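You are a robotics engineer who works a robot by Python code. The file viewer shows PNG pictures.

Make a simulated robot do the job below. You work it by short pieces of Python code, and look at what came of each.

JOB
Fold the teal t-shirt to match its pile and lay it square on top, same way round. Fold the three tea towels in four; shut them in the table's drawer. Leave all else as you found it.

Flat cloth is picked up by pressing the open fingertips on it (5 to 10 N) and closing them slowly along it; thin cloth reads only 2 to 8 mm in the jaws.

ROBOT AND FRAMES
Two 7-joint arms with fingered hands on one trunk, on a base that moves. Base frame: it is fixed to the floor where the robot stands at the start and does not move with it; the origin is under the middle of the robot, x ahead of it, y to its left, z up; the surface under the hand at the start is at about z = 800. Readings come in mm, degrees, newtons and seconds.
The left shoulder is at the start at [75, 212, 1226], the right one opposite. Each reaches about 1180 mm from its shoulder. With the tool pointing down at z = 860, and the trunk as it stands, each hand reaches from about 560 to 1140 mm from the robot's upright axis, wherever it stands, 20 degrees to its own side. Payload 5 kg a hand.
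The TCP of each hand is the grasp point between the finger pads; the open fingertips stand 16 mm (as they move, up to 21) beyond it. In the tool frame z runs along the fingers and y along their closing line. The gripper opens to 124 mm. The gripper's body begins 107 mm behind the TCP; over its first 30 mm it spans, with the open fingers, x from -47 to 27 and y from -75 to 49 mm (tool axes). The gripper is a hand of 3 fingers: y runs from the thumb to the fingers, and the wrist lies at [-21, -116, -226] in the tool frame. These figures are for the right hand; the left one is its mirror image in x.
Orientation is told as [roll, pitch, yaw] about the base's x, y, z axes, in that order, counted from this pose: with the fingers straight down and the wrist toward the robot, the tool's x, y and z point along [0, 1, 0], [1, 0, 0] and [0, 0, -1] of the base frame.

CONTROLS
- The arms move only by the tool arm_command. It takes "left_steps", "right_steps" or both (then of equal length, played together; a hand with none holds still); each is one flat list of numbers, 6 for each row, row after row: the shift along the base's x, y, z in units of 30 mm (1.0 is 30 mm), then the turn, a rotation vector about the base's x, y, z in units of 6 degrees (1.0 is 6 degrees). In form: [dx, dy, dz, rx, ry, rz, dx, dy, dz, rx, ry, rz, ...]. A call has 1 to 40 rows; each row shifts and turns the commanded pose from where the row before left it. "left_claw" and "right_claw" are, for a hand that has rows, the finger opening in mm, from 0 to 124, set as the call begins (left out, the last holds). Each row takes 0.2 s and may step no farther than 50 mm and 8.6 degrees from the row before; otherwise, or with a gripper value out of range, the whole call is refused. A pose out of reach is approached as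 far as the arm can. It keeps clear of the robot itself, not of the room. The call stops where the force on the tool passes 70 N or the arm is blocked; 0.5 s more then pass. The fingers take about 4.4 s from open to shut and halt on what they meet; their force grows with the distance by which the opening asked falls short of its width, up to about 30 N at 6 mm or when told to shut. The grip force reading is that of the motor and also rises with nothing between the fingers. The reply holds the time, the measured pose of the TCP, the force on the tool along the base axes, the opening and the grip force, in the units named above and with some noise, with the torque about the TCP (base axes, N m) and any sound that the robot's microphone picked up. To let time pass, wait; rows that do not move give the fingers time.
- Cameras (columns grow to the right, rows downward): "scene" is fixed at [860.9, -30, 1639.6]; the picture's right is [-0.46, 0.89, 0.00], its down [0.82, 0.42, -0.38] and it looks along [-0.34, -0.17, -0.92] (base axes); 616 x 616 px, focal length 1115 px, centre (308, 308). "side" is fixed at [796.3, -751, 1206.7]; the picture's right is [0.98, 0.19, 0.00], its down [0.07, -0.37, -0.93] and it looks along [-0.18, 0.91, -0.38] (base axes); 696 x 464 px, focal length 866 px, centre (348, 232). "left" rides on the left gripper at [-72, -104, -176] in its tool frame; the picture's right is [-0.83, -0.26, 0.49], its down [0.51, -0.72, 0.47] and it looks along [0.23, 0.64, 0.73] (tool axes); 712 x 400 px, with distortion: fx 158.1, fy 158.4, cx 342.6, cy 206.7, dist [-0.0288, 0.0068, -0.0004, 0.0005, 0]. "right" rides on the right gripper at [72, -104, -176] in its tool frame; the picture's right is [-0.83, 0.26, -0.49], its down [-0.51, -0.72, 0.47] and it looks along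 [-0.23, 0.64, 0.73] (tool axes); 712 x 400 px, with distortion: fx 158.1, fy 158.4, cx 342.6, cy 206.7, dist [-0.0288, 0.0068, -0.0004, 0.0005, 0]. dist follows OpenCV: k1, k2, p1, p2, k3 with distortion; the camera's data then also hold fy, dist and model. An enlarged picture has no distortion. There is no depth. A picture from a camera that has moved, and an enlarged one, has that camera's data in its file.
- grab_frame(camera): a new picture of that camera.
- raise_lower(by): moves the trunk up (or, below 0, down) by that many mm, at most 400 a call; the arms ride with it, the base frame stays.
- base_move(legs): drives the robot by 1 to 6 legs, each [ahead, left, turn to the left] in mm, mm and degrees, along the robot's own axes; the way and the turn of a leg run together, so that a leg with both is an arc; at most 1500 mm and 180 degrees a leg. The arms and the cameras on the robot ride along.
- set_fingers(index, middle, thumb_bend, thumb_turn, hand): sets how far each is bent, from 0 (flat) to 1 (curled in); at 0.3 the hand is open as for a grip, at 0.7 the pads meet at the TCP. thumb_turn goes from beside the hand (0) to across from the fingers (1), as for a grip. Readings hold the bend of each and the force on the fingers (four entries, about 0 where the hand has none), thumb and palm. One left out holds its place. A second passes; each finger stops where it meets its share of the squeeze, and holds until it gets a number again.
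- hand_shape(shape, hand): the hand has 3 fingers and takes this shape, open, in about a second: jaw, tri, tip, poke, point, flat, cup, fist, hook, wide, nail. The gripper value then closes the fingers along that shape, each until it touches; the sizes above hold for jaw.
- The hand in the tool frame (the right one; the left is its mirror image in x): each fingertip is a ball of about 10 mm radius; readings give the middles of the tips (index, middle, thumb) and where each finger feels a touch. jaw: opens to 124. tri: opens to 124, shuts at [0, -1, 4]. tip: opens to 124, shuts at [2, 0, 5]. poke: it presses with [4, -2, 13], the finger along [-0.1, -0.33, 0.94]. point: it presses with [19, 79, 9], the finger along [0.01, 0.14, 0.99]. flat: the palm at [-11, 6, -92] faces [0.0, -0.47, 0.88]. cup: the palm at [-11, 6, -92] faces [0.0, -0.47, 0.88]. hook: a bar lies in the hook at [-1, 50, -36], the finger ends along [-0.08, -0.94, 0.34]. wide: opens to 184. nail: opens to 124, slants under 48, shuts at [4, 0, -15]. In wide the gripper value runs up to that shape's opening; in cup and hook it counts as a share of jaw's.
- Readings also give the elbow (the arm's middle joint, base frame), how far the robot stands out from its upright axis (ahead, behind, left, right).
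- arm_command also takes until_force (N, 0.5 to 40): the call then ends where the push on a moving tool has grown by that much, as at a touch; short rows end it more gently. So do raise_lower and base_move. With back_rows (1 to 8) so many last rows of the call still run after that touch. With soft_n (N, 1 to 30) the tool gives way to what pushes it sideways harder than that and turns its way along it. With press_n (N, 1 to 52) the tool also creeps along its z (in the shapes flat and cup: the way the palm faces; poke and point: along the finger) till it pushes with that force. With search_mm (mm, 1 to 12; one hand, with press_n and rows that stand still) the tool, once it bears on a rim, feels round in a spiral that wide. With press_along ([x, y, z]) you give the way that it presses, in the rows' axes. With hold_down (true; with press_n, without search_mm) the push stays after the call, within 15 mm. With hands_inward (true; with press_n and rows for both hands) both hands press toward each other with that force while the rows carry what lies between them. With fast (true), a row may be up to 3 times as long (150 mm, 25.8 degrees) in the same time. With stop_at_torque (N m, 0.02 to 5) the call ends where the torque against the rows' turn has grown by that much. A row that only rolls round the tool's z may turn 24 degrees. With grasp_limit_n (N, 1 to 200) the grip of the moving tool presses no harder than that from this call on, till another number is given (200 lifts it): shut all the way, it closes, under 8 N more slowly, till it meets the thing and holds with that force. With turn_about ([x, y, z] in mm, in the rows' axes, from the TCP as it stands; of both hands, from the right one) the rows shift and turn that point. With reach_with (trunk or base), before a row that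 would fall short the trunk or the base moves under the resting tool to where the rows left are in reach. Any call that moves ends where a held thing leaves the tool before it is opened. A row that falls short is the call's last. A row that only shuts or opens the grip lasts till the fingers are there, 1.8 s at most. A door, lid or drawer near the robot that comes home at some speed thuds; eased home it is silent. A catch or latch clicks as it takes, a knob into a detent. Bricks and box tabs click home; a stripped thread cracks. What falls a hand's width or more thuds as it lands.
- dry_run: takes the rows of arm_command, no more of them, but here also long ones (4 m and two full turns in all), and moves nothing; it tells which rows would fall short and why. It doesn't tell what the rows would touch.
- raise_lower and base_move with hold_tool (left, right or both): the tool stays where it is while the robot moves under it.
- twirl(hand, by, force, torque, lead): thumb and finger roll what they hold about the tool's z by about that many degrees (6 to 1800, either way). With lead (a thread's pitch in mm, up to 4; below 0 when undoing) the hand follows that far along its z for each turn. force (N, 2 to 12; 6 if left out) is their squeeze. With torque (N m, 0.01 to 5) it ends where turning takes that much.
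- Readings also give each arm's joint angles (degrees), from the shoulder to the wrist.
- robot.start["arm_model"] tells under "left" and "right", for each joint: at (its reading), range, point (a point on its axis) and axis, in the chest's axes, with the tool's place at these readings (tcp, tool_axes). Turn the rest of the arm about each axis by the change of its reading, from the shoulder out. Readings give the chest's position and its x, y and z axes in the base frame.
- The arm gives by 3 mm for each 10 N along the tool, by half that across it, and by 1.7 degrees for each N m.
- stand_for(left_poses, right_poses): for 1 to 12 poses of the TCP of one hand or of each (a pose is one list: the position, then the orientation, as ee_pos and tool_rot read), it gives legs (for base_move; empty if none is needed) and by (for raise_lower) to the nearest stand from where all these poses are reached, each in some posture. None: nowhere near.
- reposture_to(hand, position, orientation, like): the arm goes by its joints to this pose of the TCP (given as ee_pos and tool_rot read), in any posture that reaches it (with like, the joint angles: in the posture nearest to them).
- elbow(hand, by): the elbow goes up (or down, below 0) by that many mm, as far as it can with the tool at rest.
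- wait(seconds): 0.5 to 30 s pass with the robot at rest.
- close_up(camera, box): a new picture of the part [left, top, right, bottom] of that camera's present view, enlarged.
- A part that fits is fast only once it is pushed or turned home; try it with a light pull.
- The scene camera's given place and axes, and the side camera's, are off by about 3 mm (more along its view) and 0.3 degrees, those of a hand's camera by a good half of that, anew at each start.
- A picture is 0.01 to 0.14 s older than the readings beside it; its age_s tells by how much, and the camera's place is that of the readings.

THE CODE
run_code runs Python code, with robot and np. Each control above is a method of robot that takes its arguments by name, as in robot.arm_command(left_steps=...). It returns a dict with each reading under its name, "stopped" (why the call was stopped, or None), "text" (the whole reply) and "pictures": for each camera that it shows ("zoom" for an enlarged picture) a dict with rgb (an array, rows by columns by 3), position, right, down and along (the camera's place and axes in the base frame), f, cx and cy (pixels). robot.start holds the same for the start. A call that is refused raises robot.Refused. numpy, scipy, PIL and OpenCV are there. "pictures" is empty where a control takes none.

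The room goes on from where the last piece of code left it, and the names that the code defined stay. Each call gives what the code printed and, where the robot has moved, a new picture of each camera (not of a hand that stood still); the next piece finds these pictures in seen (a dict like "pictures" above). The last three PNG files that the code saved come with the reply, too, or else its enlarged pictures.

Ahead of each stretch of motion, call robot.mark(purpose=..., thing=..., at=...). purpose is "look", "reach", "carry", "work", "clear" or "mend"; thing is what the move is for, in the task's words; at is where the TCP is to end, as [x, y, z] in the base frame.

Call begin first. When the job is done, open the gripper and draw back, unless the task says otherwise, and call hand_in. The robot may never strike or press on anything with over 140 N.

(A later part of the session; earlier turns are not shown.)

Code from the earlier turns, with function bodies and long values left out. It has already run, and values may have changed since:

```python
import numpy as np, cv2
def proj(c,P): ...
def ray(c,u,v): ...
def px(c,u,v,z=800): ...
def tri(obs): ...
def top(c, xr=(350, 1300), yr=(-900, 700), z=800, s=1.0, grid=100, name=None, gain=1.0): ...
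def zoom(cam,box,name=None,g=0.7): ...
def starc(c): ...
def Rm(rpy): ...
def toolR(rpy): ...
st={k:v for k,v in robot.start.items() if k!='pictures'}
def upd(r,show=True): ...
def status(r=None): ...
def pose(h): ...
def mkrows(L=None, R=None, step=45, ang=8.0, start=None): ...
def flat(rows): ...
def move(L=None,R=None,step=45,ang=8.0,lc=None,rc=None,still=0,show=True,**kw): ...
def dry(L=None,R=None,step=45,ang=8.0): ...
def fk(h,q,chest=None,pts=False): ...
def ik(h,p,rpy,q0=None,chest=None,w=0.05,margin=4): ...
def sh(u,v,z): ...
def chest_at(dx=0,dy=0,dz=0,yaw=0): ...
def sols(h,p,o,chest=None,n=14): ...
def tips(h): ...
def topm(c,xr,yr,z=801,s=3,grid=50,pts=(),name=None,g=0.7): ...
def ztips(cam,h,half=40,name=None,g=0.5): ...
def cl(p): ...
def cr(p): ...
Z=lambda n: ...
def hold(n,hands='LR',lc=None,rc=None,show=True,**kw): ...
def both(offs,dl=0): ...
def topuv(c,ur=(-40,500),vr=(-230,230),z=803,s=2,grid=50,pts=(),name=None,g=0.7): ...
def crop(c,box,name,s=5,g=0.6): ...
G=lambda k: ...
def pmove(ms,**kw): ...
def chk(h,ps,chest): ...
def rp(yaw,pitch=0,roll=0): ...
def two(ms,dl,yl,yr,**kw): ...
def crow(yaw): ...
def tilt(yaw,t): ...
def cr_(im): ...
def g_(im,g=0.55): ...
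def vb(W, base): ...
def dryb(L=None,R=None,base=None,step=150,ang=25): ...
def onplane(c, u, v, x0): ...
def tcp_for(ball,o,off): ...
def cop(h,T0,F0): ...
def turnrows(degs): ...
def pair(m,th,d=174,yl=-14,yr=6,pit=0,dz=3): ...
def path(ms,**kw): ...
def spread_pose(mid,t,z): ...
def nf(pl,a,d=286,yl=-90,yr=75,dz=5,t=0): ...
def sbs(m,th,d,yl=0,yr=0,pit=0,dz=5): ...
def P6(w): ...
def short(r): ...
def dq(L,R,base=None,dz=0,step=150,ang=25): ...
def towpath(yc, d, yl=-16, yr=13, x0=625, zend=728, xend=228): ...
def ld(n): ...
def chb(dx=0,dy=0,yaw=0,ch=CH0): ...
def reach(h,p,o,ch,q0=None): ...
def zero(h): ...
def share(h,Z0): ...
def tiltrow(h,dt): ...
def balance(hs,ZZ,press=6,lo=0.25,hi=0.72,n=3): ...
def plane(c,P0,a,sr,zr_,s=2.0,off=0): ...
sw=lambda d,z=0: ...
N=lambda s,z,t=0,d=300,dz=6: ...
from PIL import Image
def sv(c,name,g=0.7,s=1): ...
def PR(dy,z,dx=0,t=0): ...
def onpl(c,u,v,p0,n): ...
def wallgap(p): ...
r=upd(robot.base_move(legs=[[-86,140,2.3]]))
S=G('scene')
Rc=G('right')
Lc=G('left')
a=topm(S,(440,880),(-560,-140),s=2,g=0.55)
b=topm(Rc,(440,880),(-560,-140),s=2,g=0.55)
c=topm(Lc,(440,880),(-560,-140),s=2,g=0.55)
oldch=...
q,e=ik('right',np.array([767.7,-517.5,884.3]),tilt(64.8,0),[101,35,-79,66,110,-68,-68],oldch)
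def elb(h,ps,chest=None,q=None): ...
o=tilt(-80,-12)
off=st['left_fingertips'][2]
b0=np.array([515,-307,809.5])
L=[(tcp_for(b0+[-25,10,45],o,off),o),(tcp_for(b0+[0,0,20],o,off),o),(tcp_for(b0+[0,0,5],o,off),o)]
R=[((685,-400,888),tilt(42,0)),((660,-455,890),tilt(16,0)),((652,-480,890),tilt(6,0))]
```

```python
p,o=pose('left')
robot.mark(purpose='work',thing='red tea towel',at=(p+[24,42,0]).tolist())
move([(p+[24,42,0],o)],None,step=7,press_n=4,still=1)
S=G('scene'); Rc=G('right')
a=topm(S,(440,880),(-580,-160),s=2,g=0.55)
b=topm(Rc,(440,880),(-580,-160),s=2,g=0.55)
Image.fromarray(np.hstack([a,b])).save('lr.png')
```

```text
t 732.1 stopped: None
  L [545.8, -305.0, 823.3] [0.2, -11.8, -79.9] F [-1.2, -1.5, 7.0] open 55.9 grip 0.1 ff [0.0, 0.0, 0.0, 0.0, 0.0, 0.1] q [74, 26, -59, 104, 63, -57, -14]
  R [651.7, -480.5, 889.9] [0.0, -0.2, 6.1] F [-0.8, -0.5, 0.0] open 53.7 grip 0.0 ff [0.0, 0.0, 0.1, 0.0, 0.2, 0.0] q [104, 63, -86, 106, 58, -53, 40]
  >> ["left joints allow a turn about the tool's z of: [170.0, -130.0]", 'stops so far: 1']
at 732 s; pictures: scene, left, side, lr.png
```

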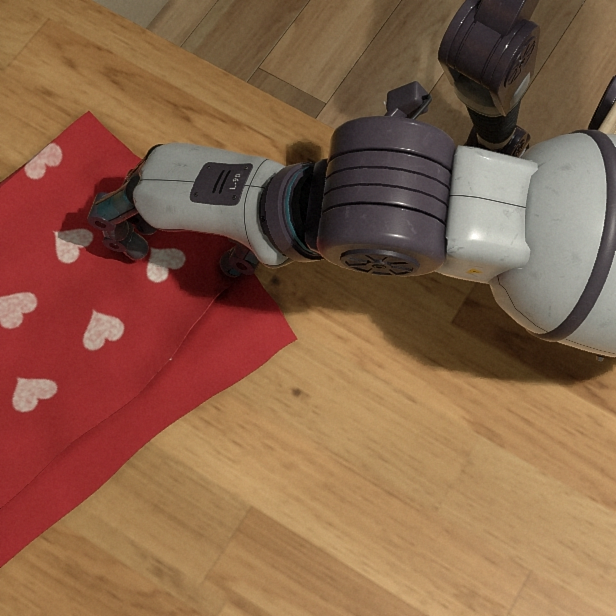

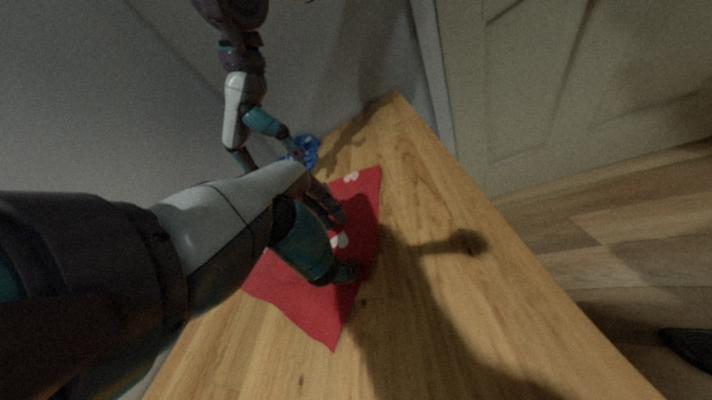

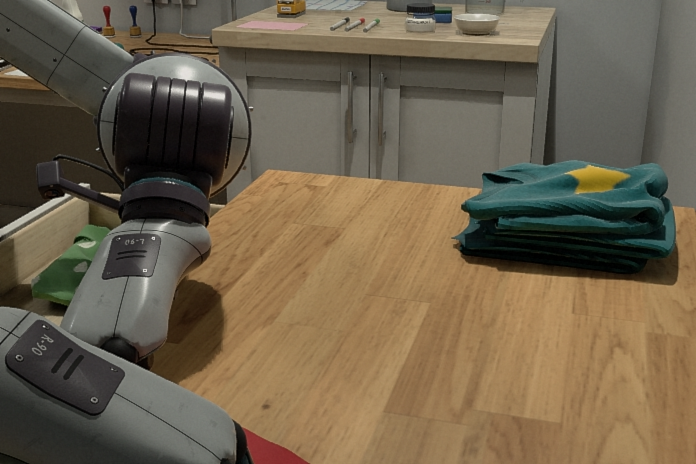

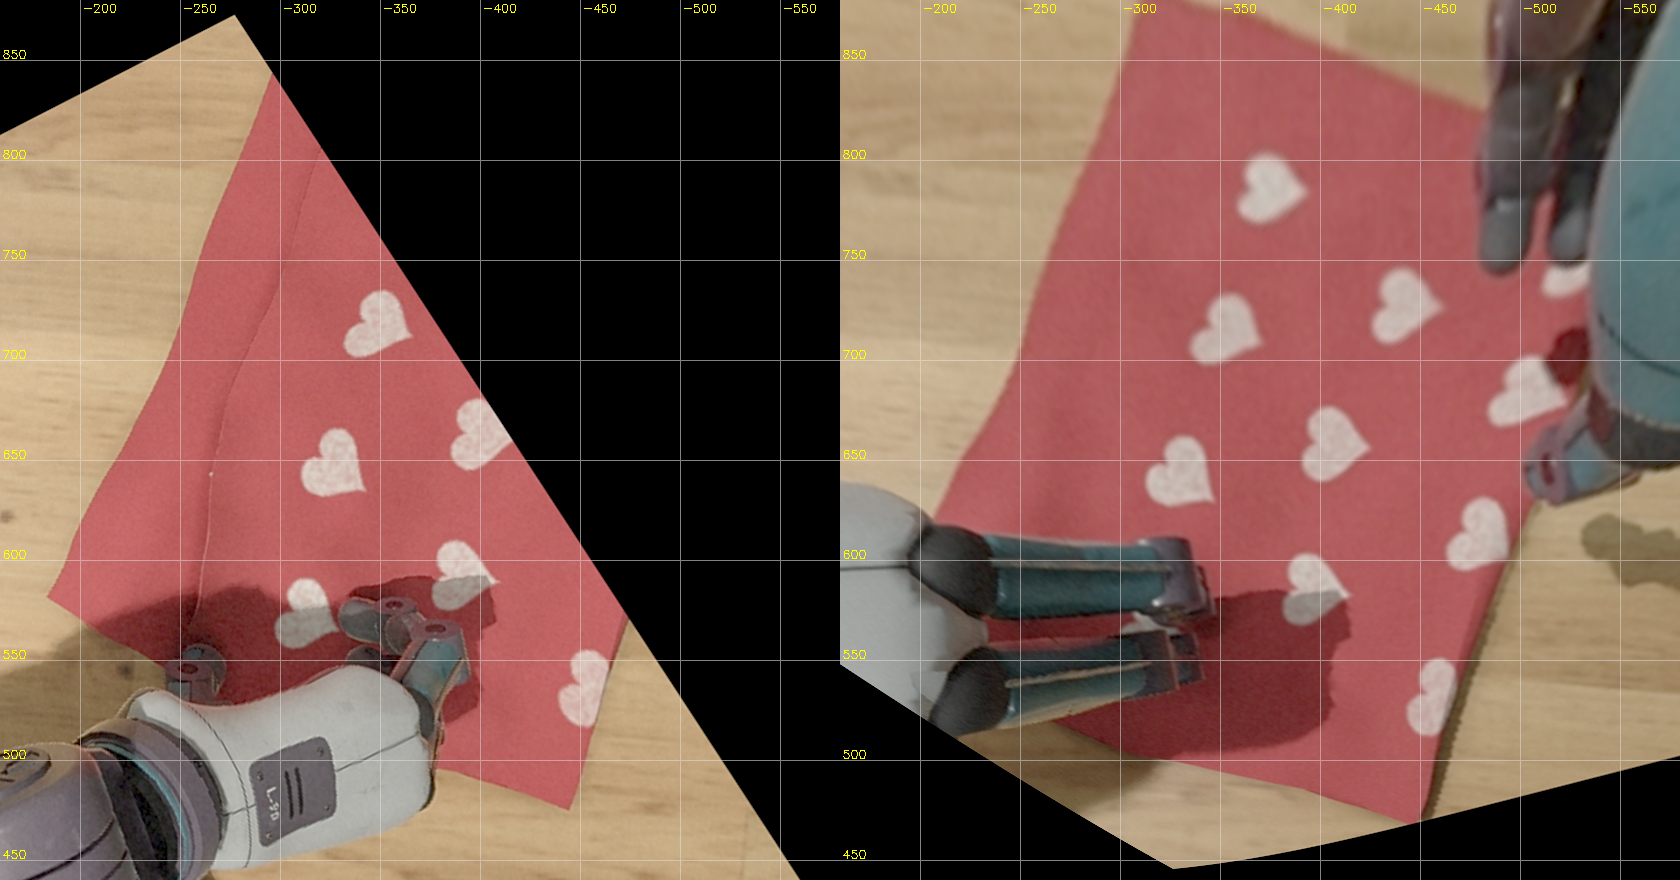

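```python
L=[((545,-305,850),tilt(-76,-10)),((562,-292,856),tilt(-35,-4)),((570,-290,838),tilt(-10,-0.5)),((570,-290,821),tilt(-10,-0.5))]
R=[((660,-490,895),tilt(3,0)),((660,-505,895),tilt(-2,0)),((655,-510,890),tilt(-5,0)),((655,-510,890),tilt(-5,0))]
print(dq(L,R)); elb('right',R); elb('left',L)
```

```text
['every row is in reach']
  [660, -490, 895] [105, 62, -85, 104, 58, -55, 43] err 0.0 elbow [173.0, -752.0, 1168.0] gap 118 worst 118 wristgap 386
  [660, -505, 895] [104, 63, -85, 104, 56, -57, 48] err 0.0 elbow [169.0, -754.0, 1168.0] gap 116 worst 115 wristgap 381
  [655, -510, 890] [104, 63, -85, 105, 53, -58, 51] err 0.0 elbow [165.0, -755.0, 1166.0] gap 114 worst 114 wristgap 381
  [655, -510, 890] [104, 63, -85, 105, 53, -58, 51] err 0.0 elbow [165.0, -755.0, 1166.0] gap 114 worst 114 wristgap 381
  [545, -305, 850] [76, 25, -59, 107, 59, -61, -6] err 0.0 elbow [359.0, 241.0, 936.0] gap 1124 worst 512 wristgap 749
  [562, -292, 856] [70, 18, -55, 113, 24, -84, 36] err 0.1 elbow [340.0, 186.0, 894.0] gap 1067 worst 484 wristgap 696
  [570, -290, 838] [69, 11, -55, 109, 11, -99, 54] err 0.0 elbow [331.0, 133.0, 876.0] gap 1014 worst 479 wristgap 646
  [570, -290, 821] [68, 12, -56, 108, 10, -97, 54] err 0.0 elbow [325.0, 137.0, 871.0] gap 1017 worst 480 wristgap 646
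at 732 s; pictures: scene, side
```

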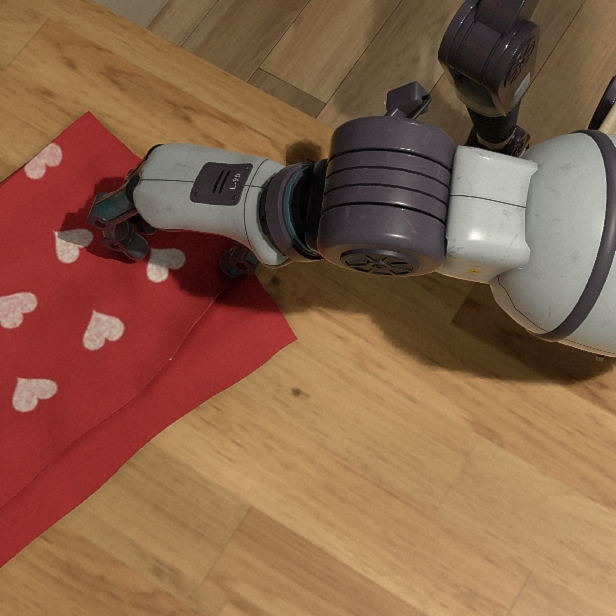

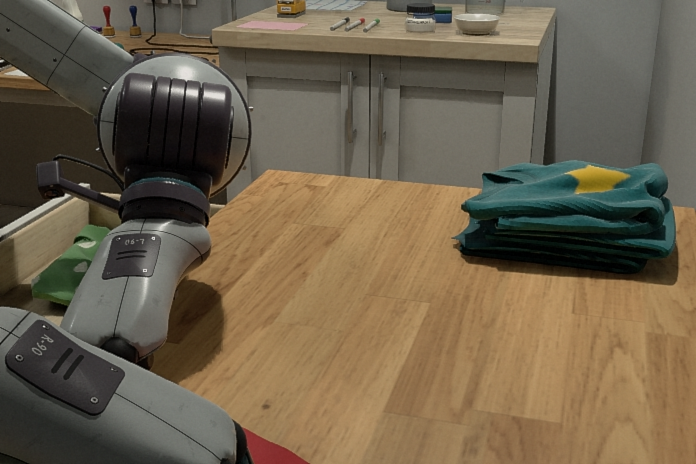

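```python
robot.mark(purpose='reach',thing='red tea towel',at=[570,-290,815])
move(L[:3],None,step=25,lc=54)
print(st['left_elbow'])
S=G('scene'); Lc=G('left')
tp=[t[:2] for t in tips('left')]; print(np.round(tips('left')))
a=topm(S,(480,720),(-380,-160),s=3.5,g=0.5,pts=[(t[0]+9,t[1]+9) for t in tp])
b=topm(Lc,(480,720),(-380,-160),s=3.5,g=0.5,pts=tp)
Image.fromarray(np.hstack([a,b])).save('lr.png')
```

```text
t 734.9 stopped: None
  L [569.7, -288.8, 834.8] [-0.5, -0.8, -10.1] F [-0.7, 0.3, 0.4] open 54.0 grip 0.1 ff [0.1, 0.0, 0.0, 0.0, 0.0, 0.0] q [69, 13, -57, 109, 12, -98, 56]
  R [652.2, -480.8, 890.0] [0.0, -0.2, 6.1] F [-0.8, -0.6, 0.2] open 53.7 grip 0.0 ff [0.0, 0.0, 0.0, 0.0, 0.0, 0.0] q [104, 63, -86, 106, 58, -53, 40]
  >> ["left joints allow a turn about the tool's z of: [240.0, -30.0]", 'stops so far: 1']
[336.0, 141.9, 880.9]
[[ 604. -304.  830.]
 [ 609. -279.  830.]
 [ 533. -282.  831.]]
at 735 s; pictures: scene, left, side, lr.png
```

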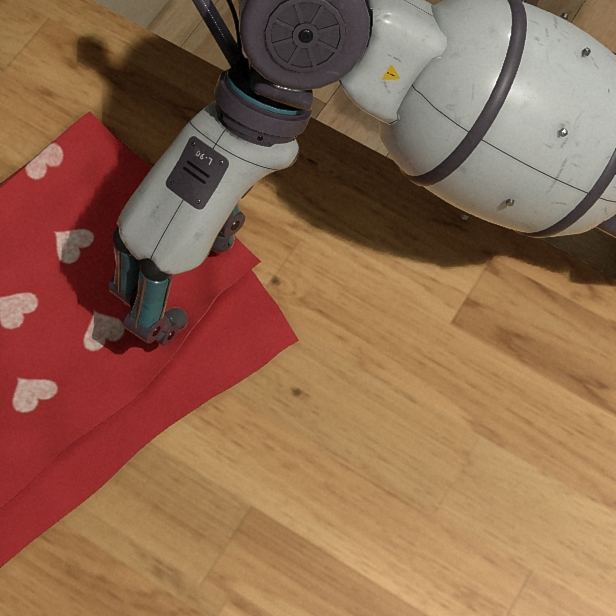

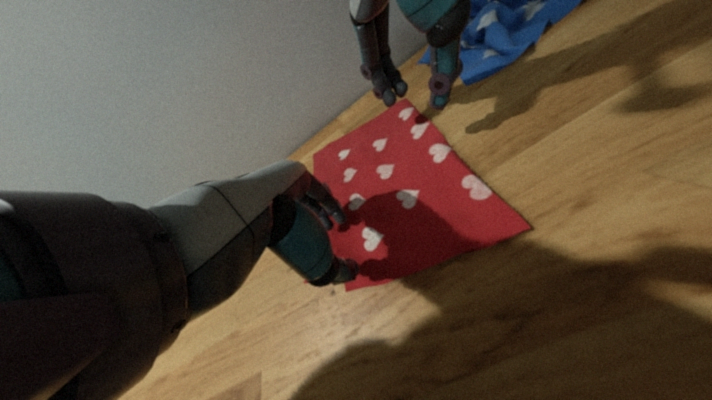

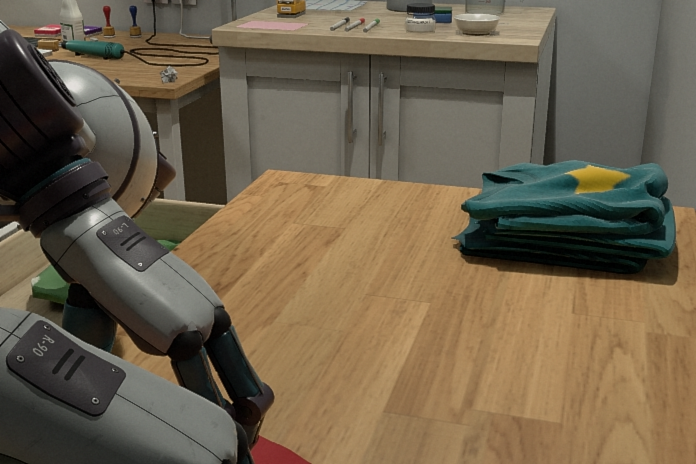

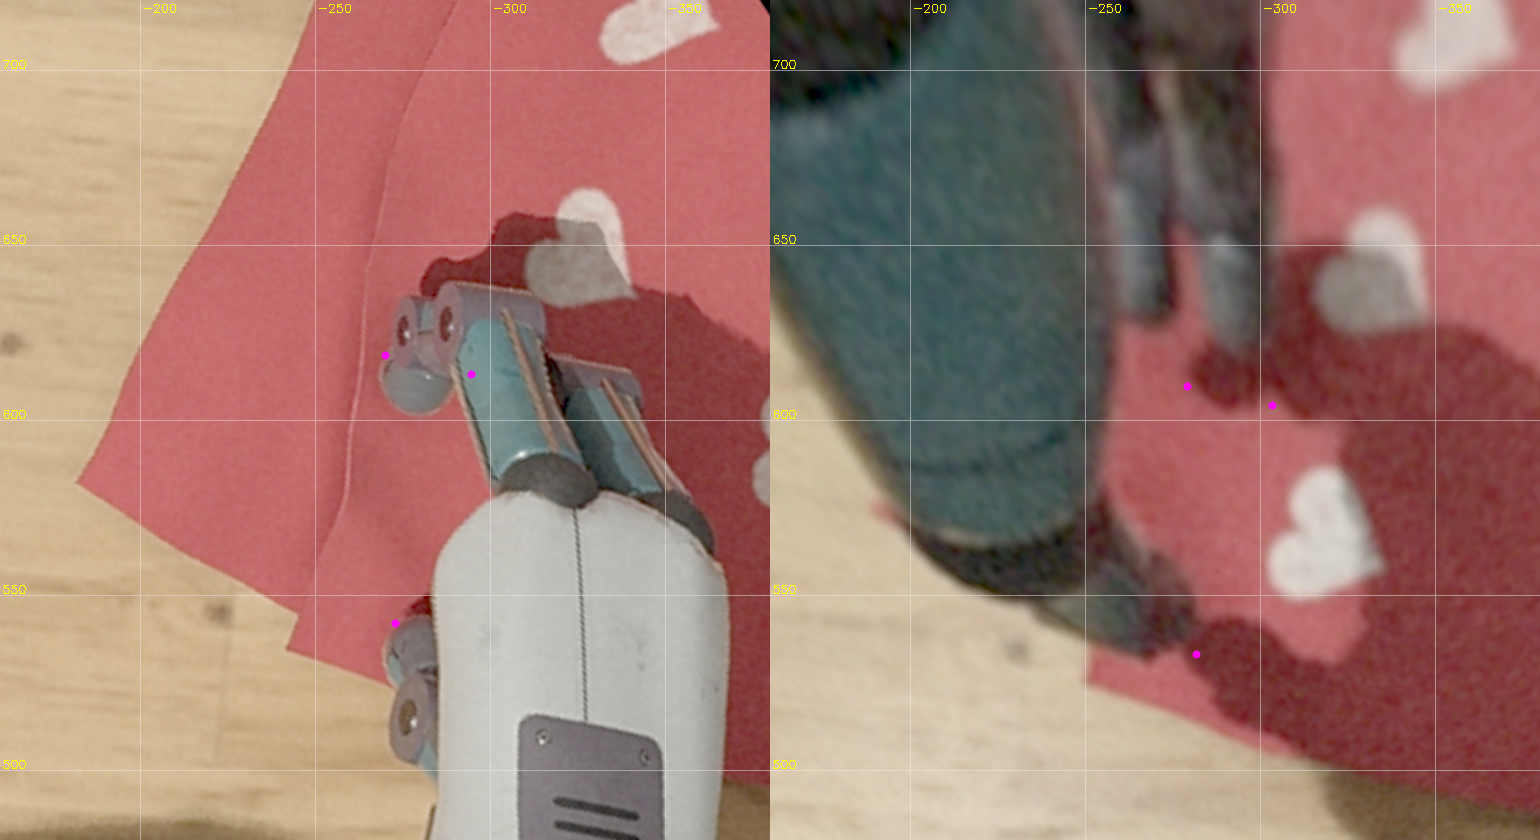

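```python
move([((569,-289,821),tilt(-10,-0.4))],None,step=20,show=False)
hold(4,'L',press_n=6)
hold(9,'L',lc=0,press_n=6)
print(st['left_fingertips'])
p,o=pose('left')
robot.mark(purpose='work',thing='red tea towel',at=(p+[15,38,10]).tolist())
move([(p+[2,5,28],o)],None,step=14)
print(st['left_fingertips'])
z=zoom('scene',[60,180,320,440],'z1.png',0.55)
z=zoom('right',[100,150,400,400],'z2.png',0.55)
```

```text
>> ["left joints allow a turn about the tool's z of: [240.0, -30.0]", 'stops so far: 1']
t 736.5 stopped: None
  L [569.8, -289.2, 816.3] [0.2, -0.4, -10.2] F [-0.5, 0.3, 5.3] open 54.0 grip 0.1 ff [0.0, 0.0, 0.1, 0.1, 0.1, 0.0] q [69, 13, -58, 108, 11, -96, 56]
  R [651.8, -480.5, 890.4] [0.0, -0.2, 6.1] F [-0.6, -0.6, 0.3] open 53.7 grip 0.2 ff [0.0, 0.0, 0.0, 0.1, 0.1, 0.1] q [104, 63, -86, 106, 59, -54, 40]
  >> ['stops so far: 1']
t 740.7 stopped: None
  L [570.0, -289.3, 818.3] [0.1, -0.6, -10.2] F [-0.2, 0.0, 6.1] open 0.0 grip 29.4 ff [0.0, 0.1, 0.0, 0.0, 0.0, 0.0] q [69, 13, -58, 108, 11, -96, 56]
  R [651.8, -480.5, 890.4] [0.0, -0.2, 6.1] F [-0.6, -0.7, 0.1] open 53.7 grip 0.1 ff [0.0, 0.0, 0.1, 0.1, 0.1, 0.0] q [104, 63, -86, 106, 59, -54, 40]
  >> ['stops so far: 1']
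[[-8.2, 2.9, 4.9], [15.8, 1.8, 4.0], [-0.4, -14.7, 3.5]]
t 741.8 stopped: None
  L [571.6, -284.2, 844.2] [0.2, -0.5, -10.1] F [-0.5, 0.4, 0.0] open 0.0 grip 29.8 ff [0.0, 0.1, 0.0, 0.0, 0.1, 0.0] q [70, 13, -56, 110, 12, -99, 55]
  R [652.3, -480.7, 890.1] [0.0, -0.2, 6.1] F [-0.6, -0.4, 0.1] open 53.7 grip 0.0 ff [0.0, 0.0, 0.1, 0.0, 0.0, 0.0] q [104, 63, -86, 106, 59, -54, 40]
  >> ["left joints allow a turn about the tool's z of: [240.0, -30.0]", 'stops so far: 1']
[[-8.5, 3.9, 5.0], [15.7, 1.0, 2.5], [0.0, -13.6, 4.4]]
at 742 s; pictures: scene, left, side, z1.png, z2.png
```

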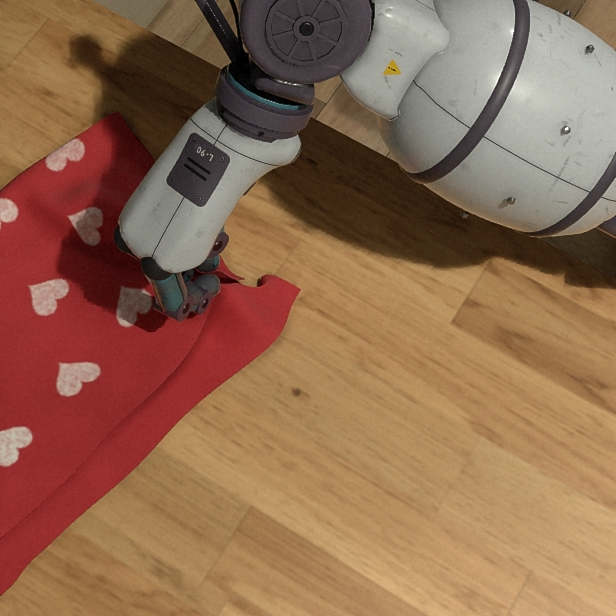

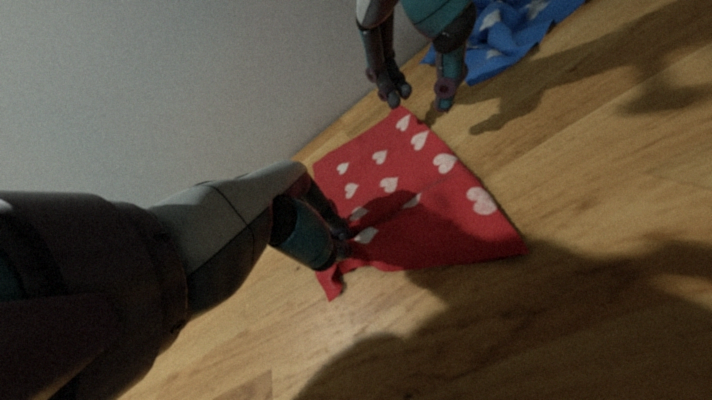

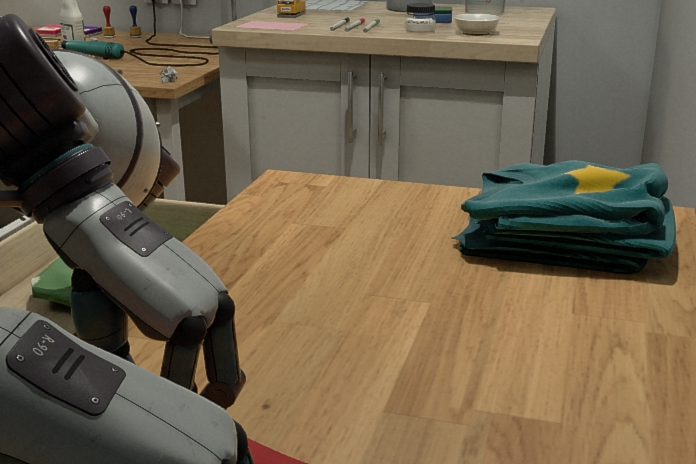

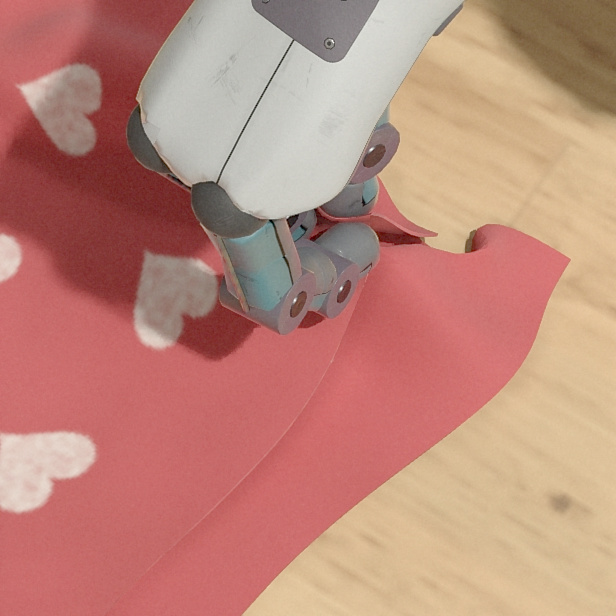

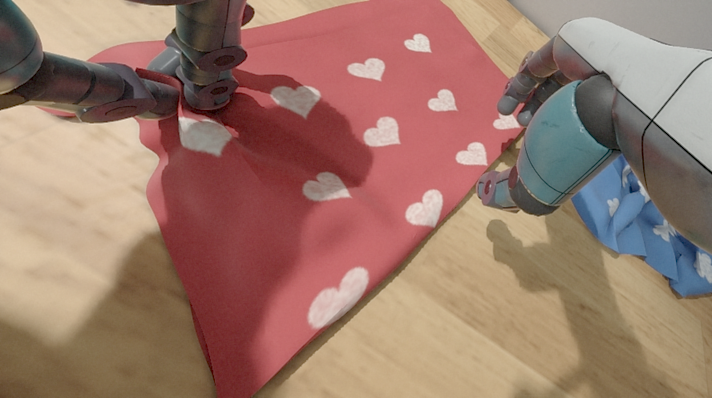

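```python
z=zoom('scene',[180,230,310,360],'z1.png',0.5)
z=zoom('right',[110,150,250,260],'z2.png',0.5)
z=zoom('left',[290,200,450,310],'z3.png',0.45)
```

```text
at 742 s; pictures: z1.png, z2.png, z3.png
```

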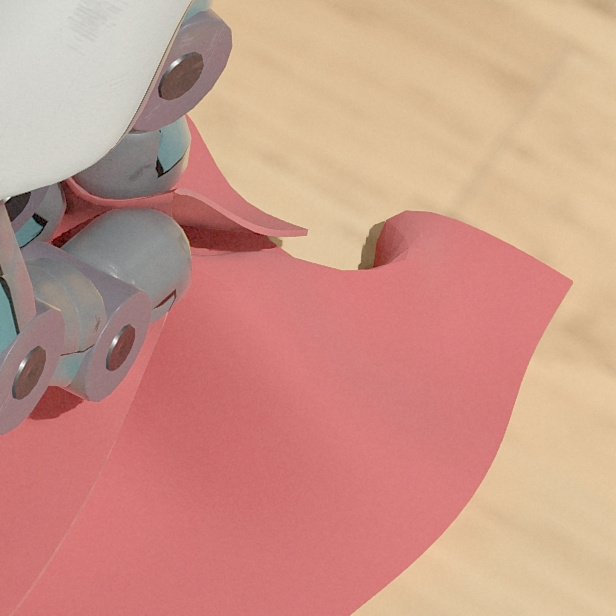

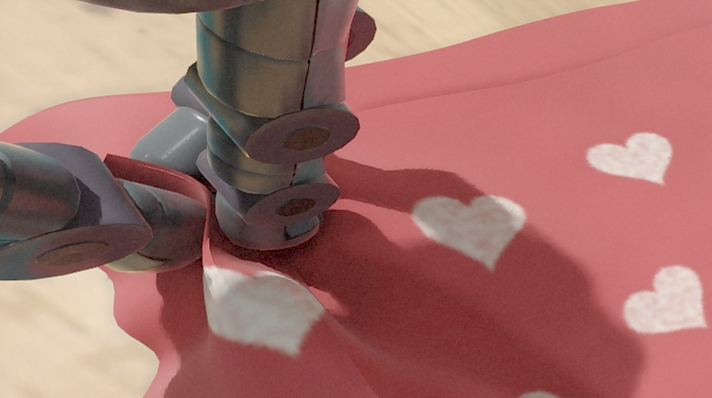

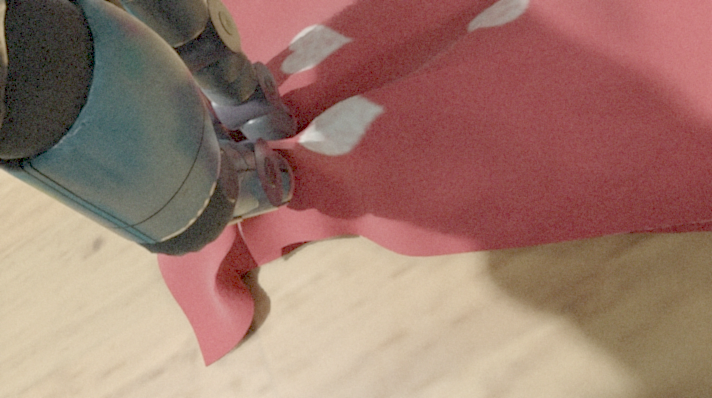

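```python
S=G('scene'); Rc=G('right'); Lc=G('left')
a=topm(S,(440,880),(-580,-160),s=2,g=0.55)
b=topm(Rc,(440,880),(-580,-160),s=2,g=0.55)
Image.fromarray(np.hstack([a,b])).save('lr.png')
c=topm(Lc,(440,880),(-580,-160),s=2,g=0.55,name='l.png')
```

```text
at 742 s; pictures: lr.png, l.png
```

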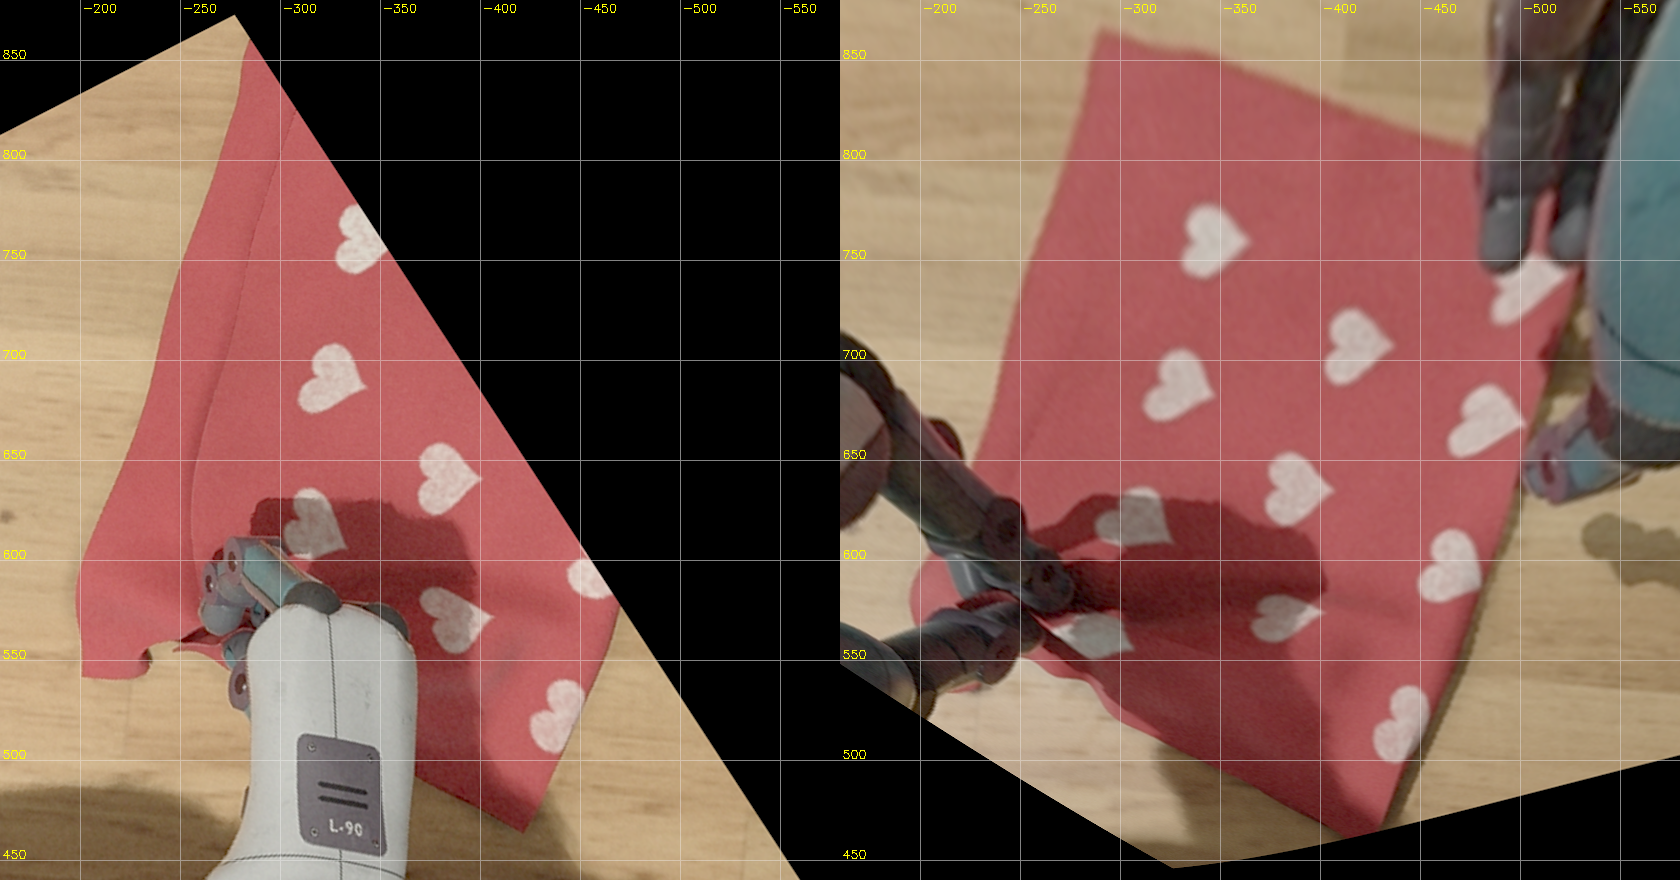

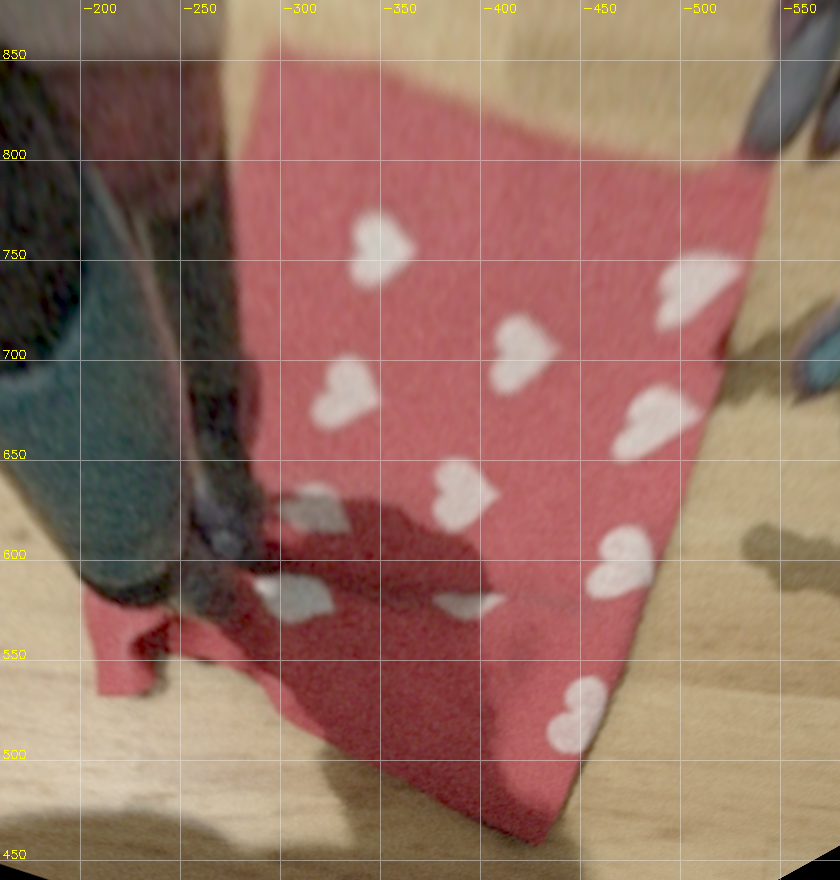

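```python
p,o=pose('left')
move([(p+[10,22,10],tilt(-14,-0.5)),(p+[20,40,0],tilt(-18,-0.5)),(p+[24,44,-16],tilt(-18,-0.5))],None,step=10,still=1)
S=G('scene'); Rc=G('right'); Lc=G('left')
a=topm(S,(440,880),(-560,-140),s=2,g=0.55)
b=topm(Lc,(440,880),(-560,-140),s=2,g=0.55)
Image.fromarray(np.hstack([a,b])).save('lr.png')
z=zoom('right',[90,120,330,400],'z2.png',0.5)
```

```text
t 744.0 stopped: None
  L [595.7, -239.7, 827.5] [0.1, -0.2, -17.8] F [-0.5, 0.2, 0.3] open 0.0 grip 29.4 ff [0.1, 0.0, 0.1, 0.0, 0.1, 0.0] q [70, 19, -54, 110, 19, -90, 47]
  R [652.2, -480.6, 890.1] [0.0, -0.2, 6.1] F [-0.7, -0.5, 0.1] open 53.7 grip 0.1 ff [0.1, 0.0, 0.0, 0.1, 0.0, 0.0] q [104, 63, -86, 106, 59, -54, 40]
  >> ["left joints allow a turn about the tool's z of: [230.0, -40.0]", 'stops so far: 1']
at 744 s; pictures: scene, left, side, lr.png, z2.png
```

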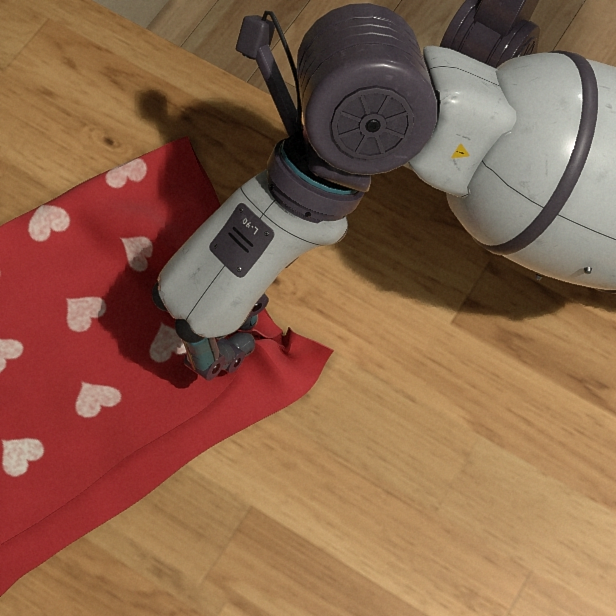

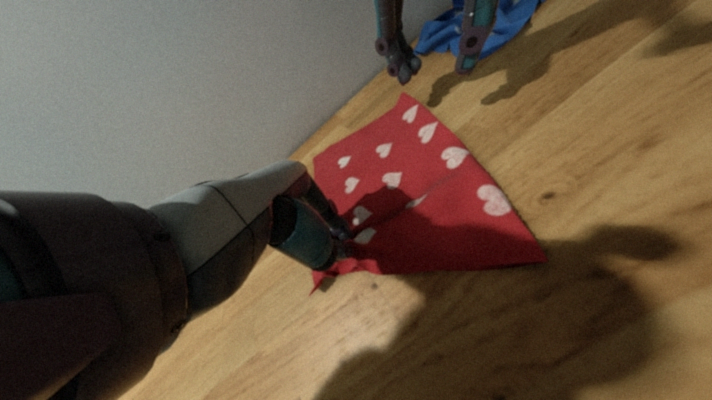

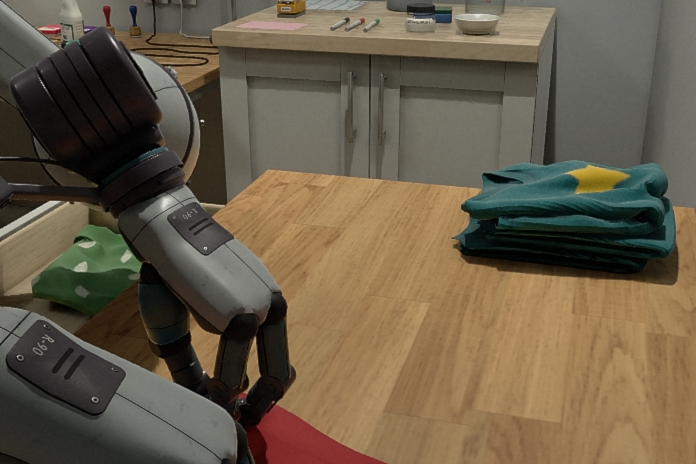

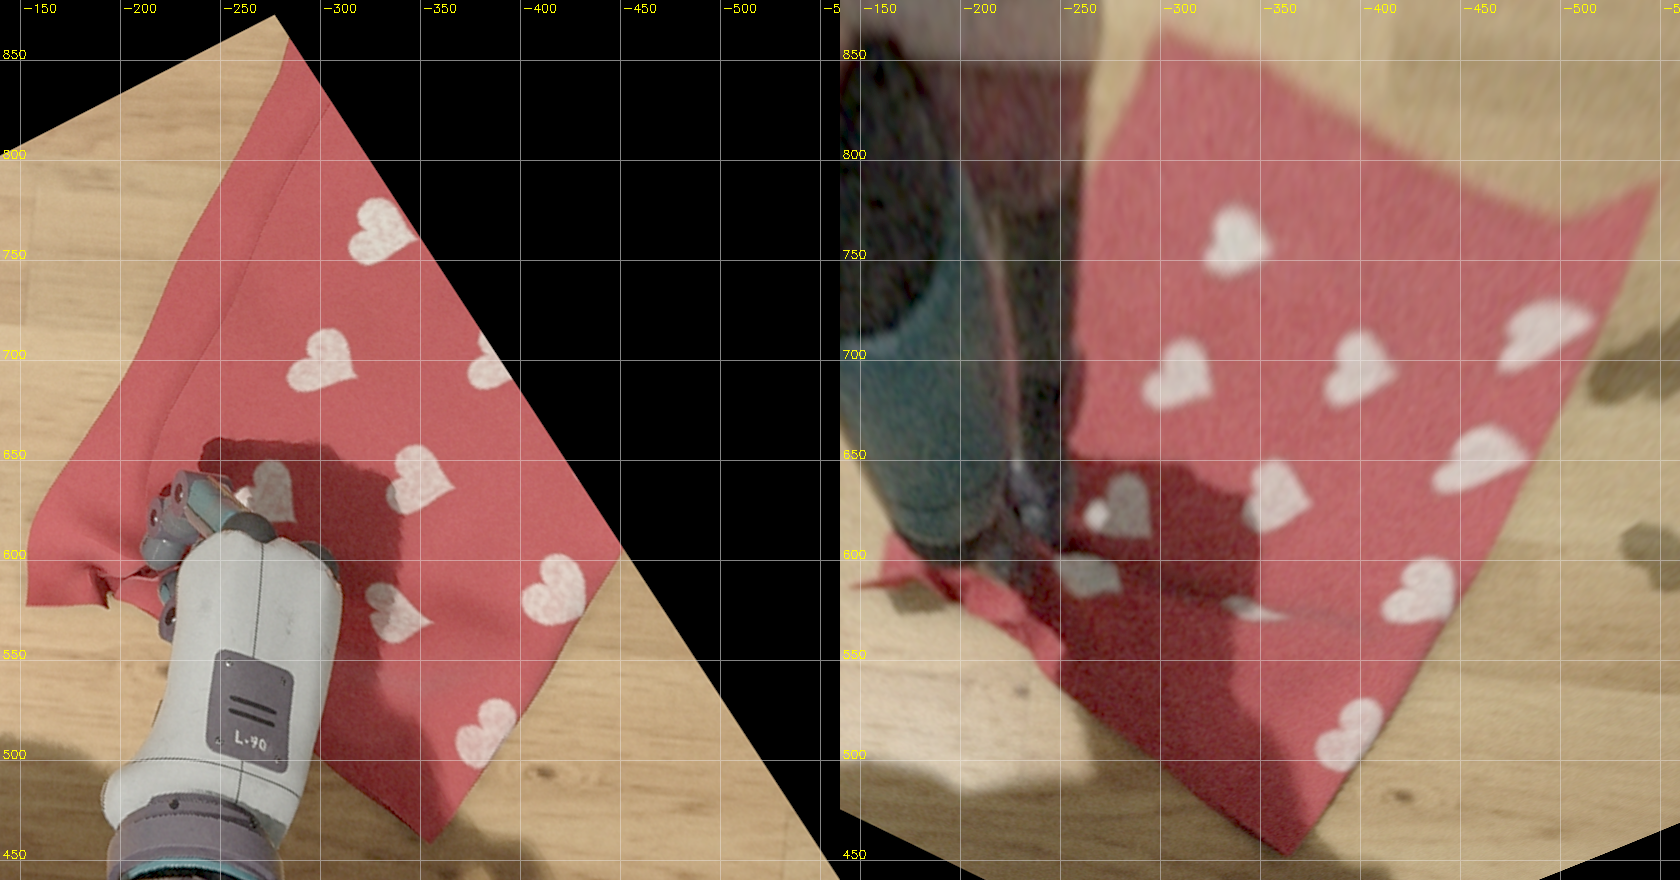

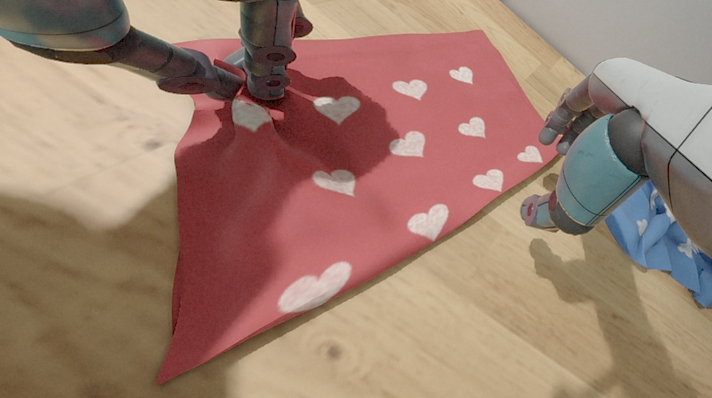

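```python
p,o=pose('left')
robot.mark(purpose='mend',thing='red tea towel',at=(p+[-14,-20,75]).tolist())
move([(p+[-14,-20,75],o)],None,step=20,still=2)
print(st['left_fingertips'])
z=zoom('scene',[120,200,380,460],'z1.png',0.5)
z=zoom('side',[120,280,400,464],'z2.png',0.5)
z=zoom('left',[270,180,560,380],'z3.png',0.45)
```

```text
t 745.5 stopped: None
  L [581.7, -259.7, 902.8] [0.1, -0.3, -17.8] F [-0.2, 0.3, -0.1] open 0.0 grip 30.3 ff [0.1, 0.1, 0.0, 0.1, 0.0, 0.1] q [74, 16, -52, 113, 22, -99, 48]
  R [652.3, -480.3, 889.9] [0.0, -0.2, 6.1] F [-0.7, -0.7, 0.0] open 53.7 grip 0.1 ff [0.0, 0.0, 0.0, 0.0, 0.0, 0.1] q [104, 63, -86, 106, 59, -54, 40]
  >> ["left joints allow a turn about the tool's z of: [230.0, -30.0]", 'stops so far: 1']
[[-8.5, 3.9, 5.0], [15.7, 1.0, 2.5], [0.0, -13.6, 4.4]]
at 746 s; pictures: scene, left, side, z1.png, z2.png, z3.png
```

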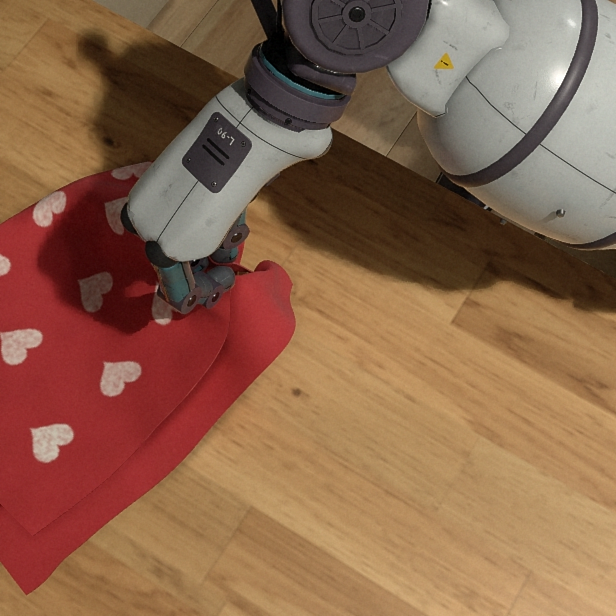

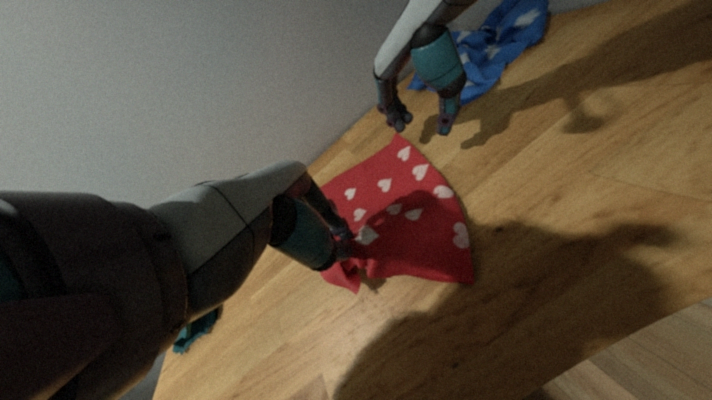

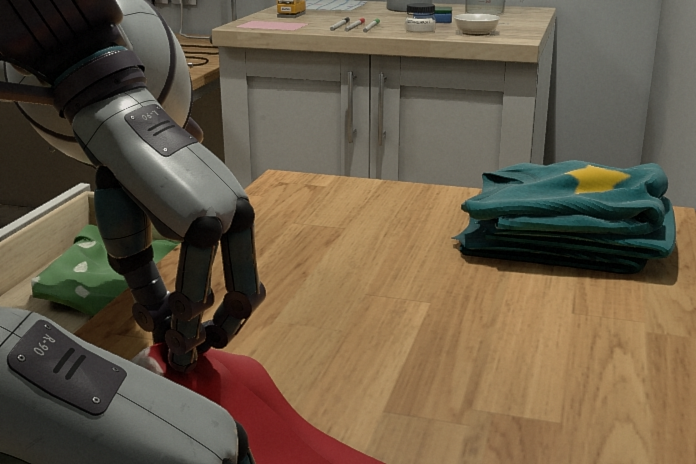

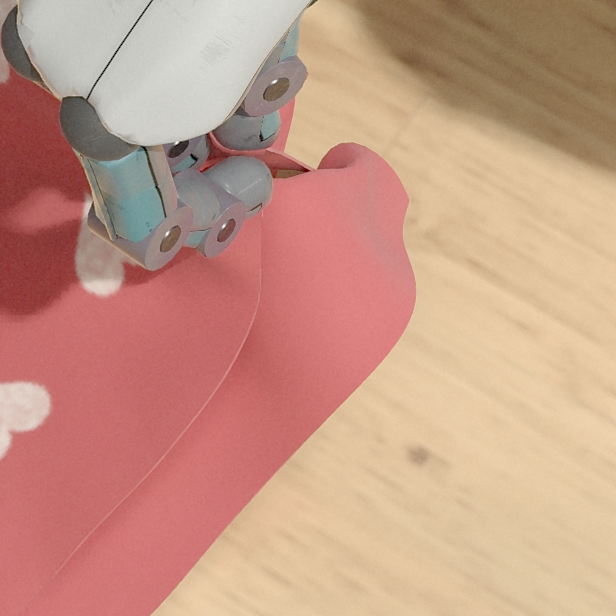

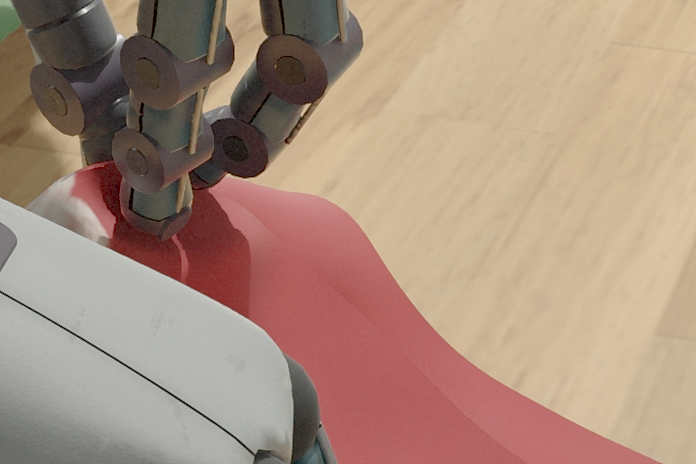

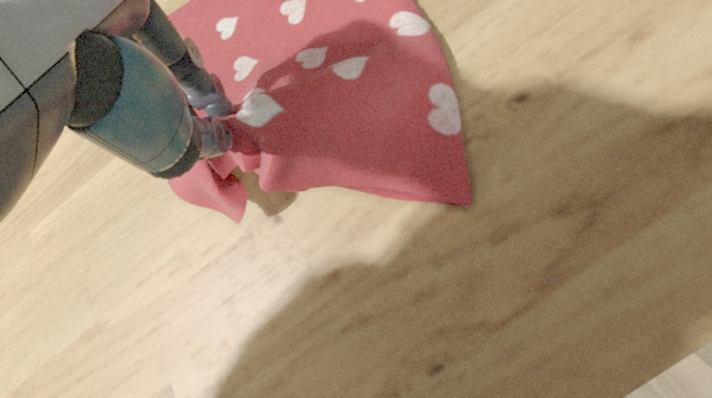

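```python
S=G('scene'); Rc=G('right'); Lc=G('left')
a=topm(S,(440,880),(-560,-140),s=2,g=0.55)
b=topm(Rc,(440,880),(-560,-140),s=2,g=0.55)
Image.fromarray(np.hstack([a,b])).save('lr.png')
print(px(S,27,595),px(S,33,535),px(S,130,505),px(S,100,487))
for yaw in (45,60,75):
    o=tilt(yaw,14); off=(np.array(st['right_fingertips'][0])+np.array(st['right_fingertips'][1]))/2
    p=tcp_for((815,-258,816),o,off); print(yaw,p.round(),dq(None,[(p+[-60,-80,60],tilt(yaw-20,10)),(p,o)]))
    elb('right',[(p+[-60,-80,60],tilt(yaw-20,10)),(p,o)])
```

```text
[ 851.2 -267.4  800. ] [ 811.9 -287.3  800. ] [ 759.1 -234.   800. ] [ 757.6 -261.5  800. ]
45 [ 788. -281.  830.] ['every row is in reach']
  [728.0, -361.0, 890.0] [108, 43, -85, 87, 75, -61, 15] err 0.1 elbow [302.0, -658.0, 1156.0] gap 223 worst 223 wristgap 503
  [788.0, -281.0, 830.0] [105, 27, -84, 66, 84, -63, -13] err 0.1 elbow [376.0, -549.0, 1121.0] gap 339 worst 338 wristgap 586
60 [ 795. -287.  830.] ['every row is in reach']
  [735.0, -367.0, 890.0] [106, 42, -81, 82, 83, -62, -6] err 0.1 elbow [307.0, -651.0, 1145.0] gap 231 worst 229 wristgap 485
  [795.0, -287.0, 830.0] [104, 25, -81, 60, 89, -66, -34] err 0.1 elbow [383.0, -532.0, 1115.0] gap 357 worst 355 wristgap 577
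75 [ 803. -291.  830.] ['every row is in reach']
  [743.0, -371.0, 890.0] [103, 39, -76, 76, 90, -67, -27] err 0.1 elbow [318.0, -635.0, 1131.0] gap 248 worst 243 wristgap 474
  [803.0, -291.0, 830.0] [103, 21, -77, 52, 93, -72, -54] err 0.1 elbow [394.0, -505.0, 1111.0] gap 384 worst 381 wristgap 575
at 746 s; pictures: scene, side, lr.png
```

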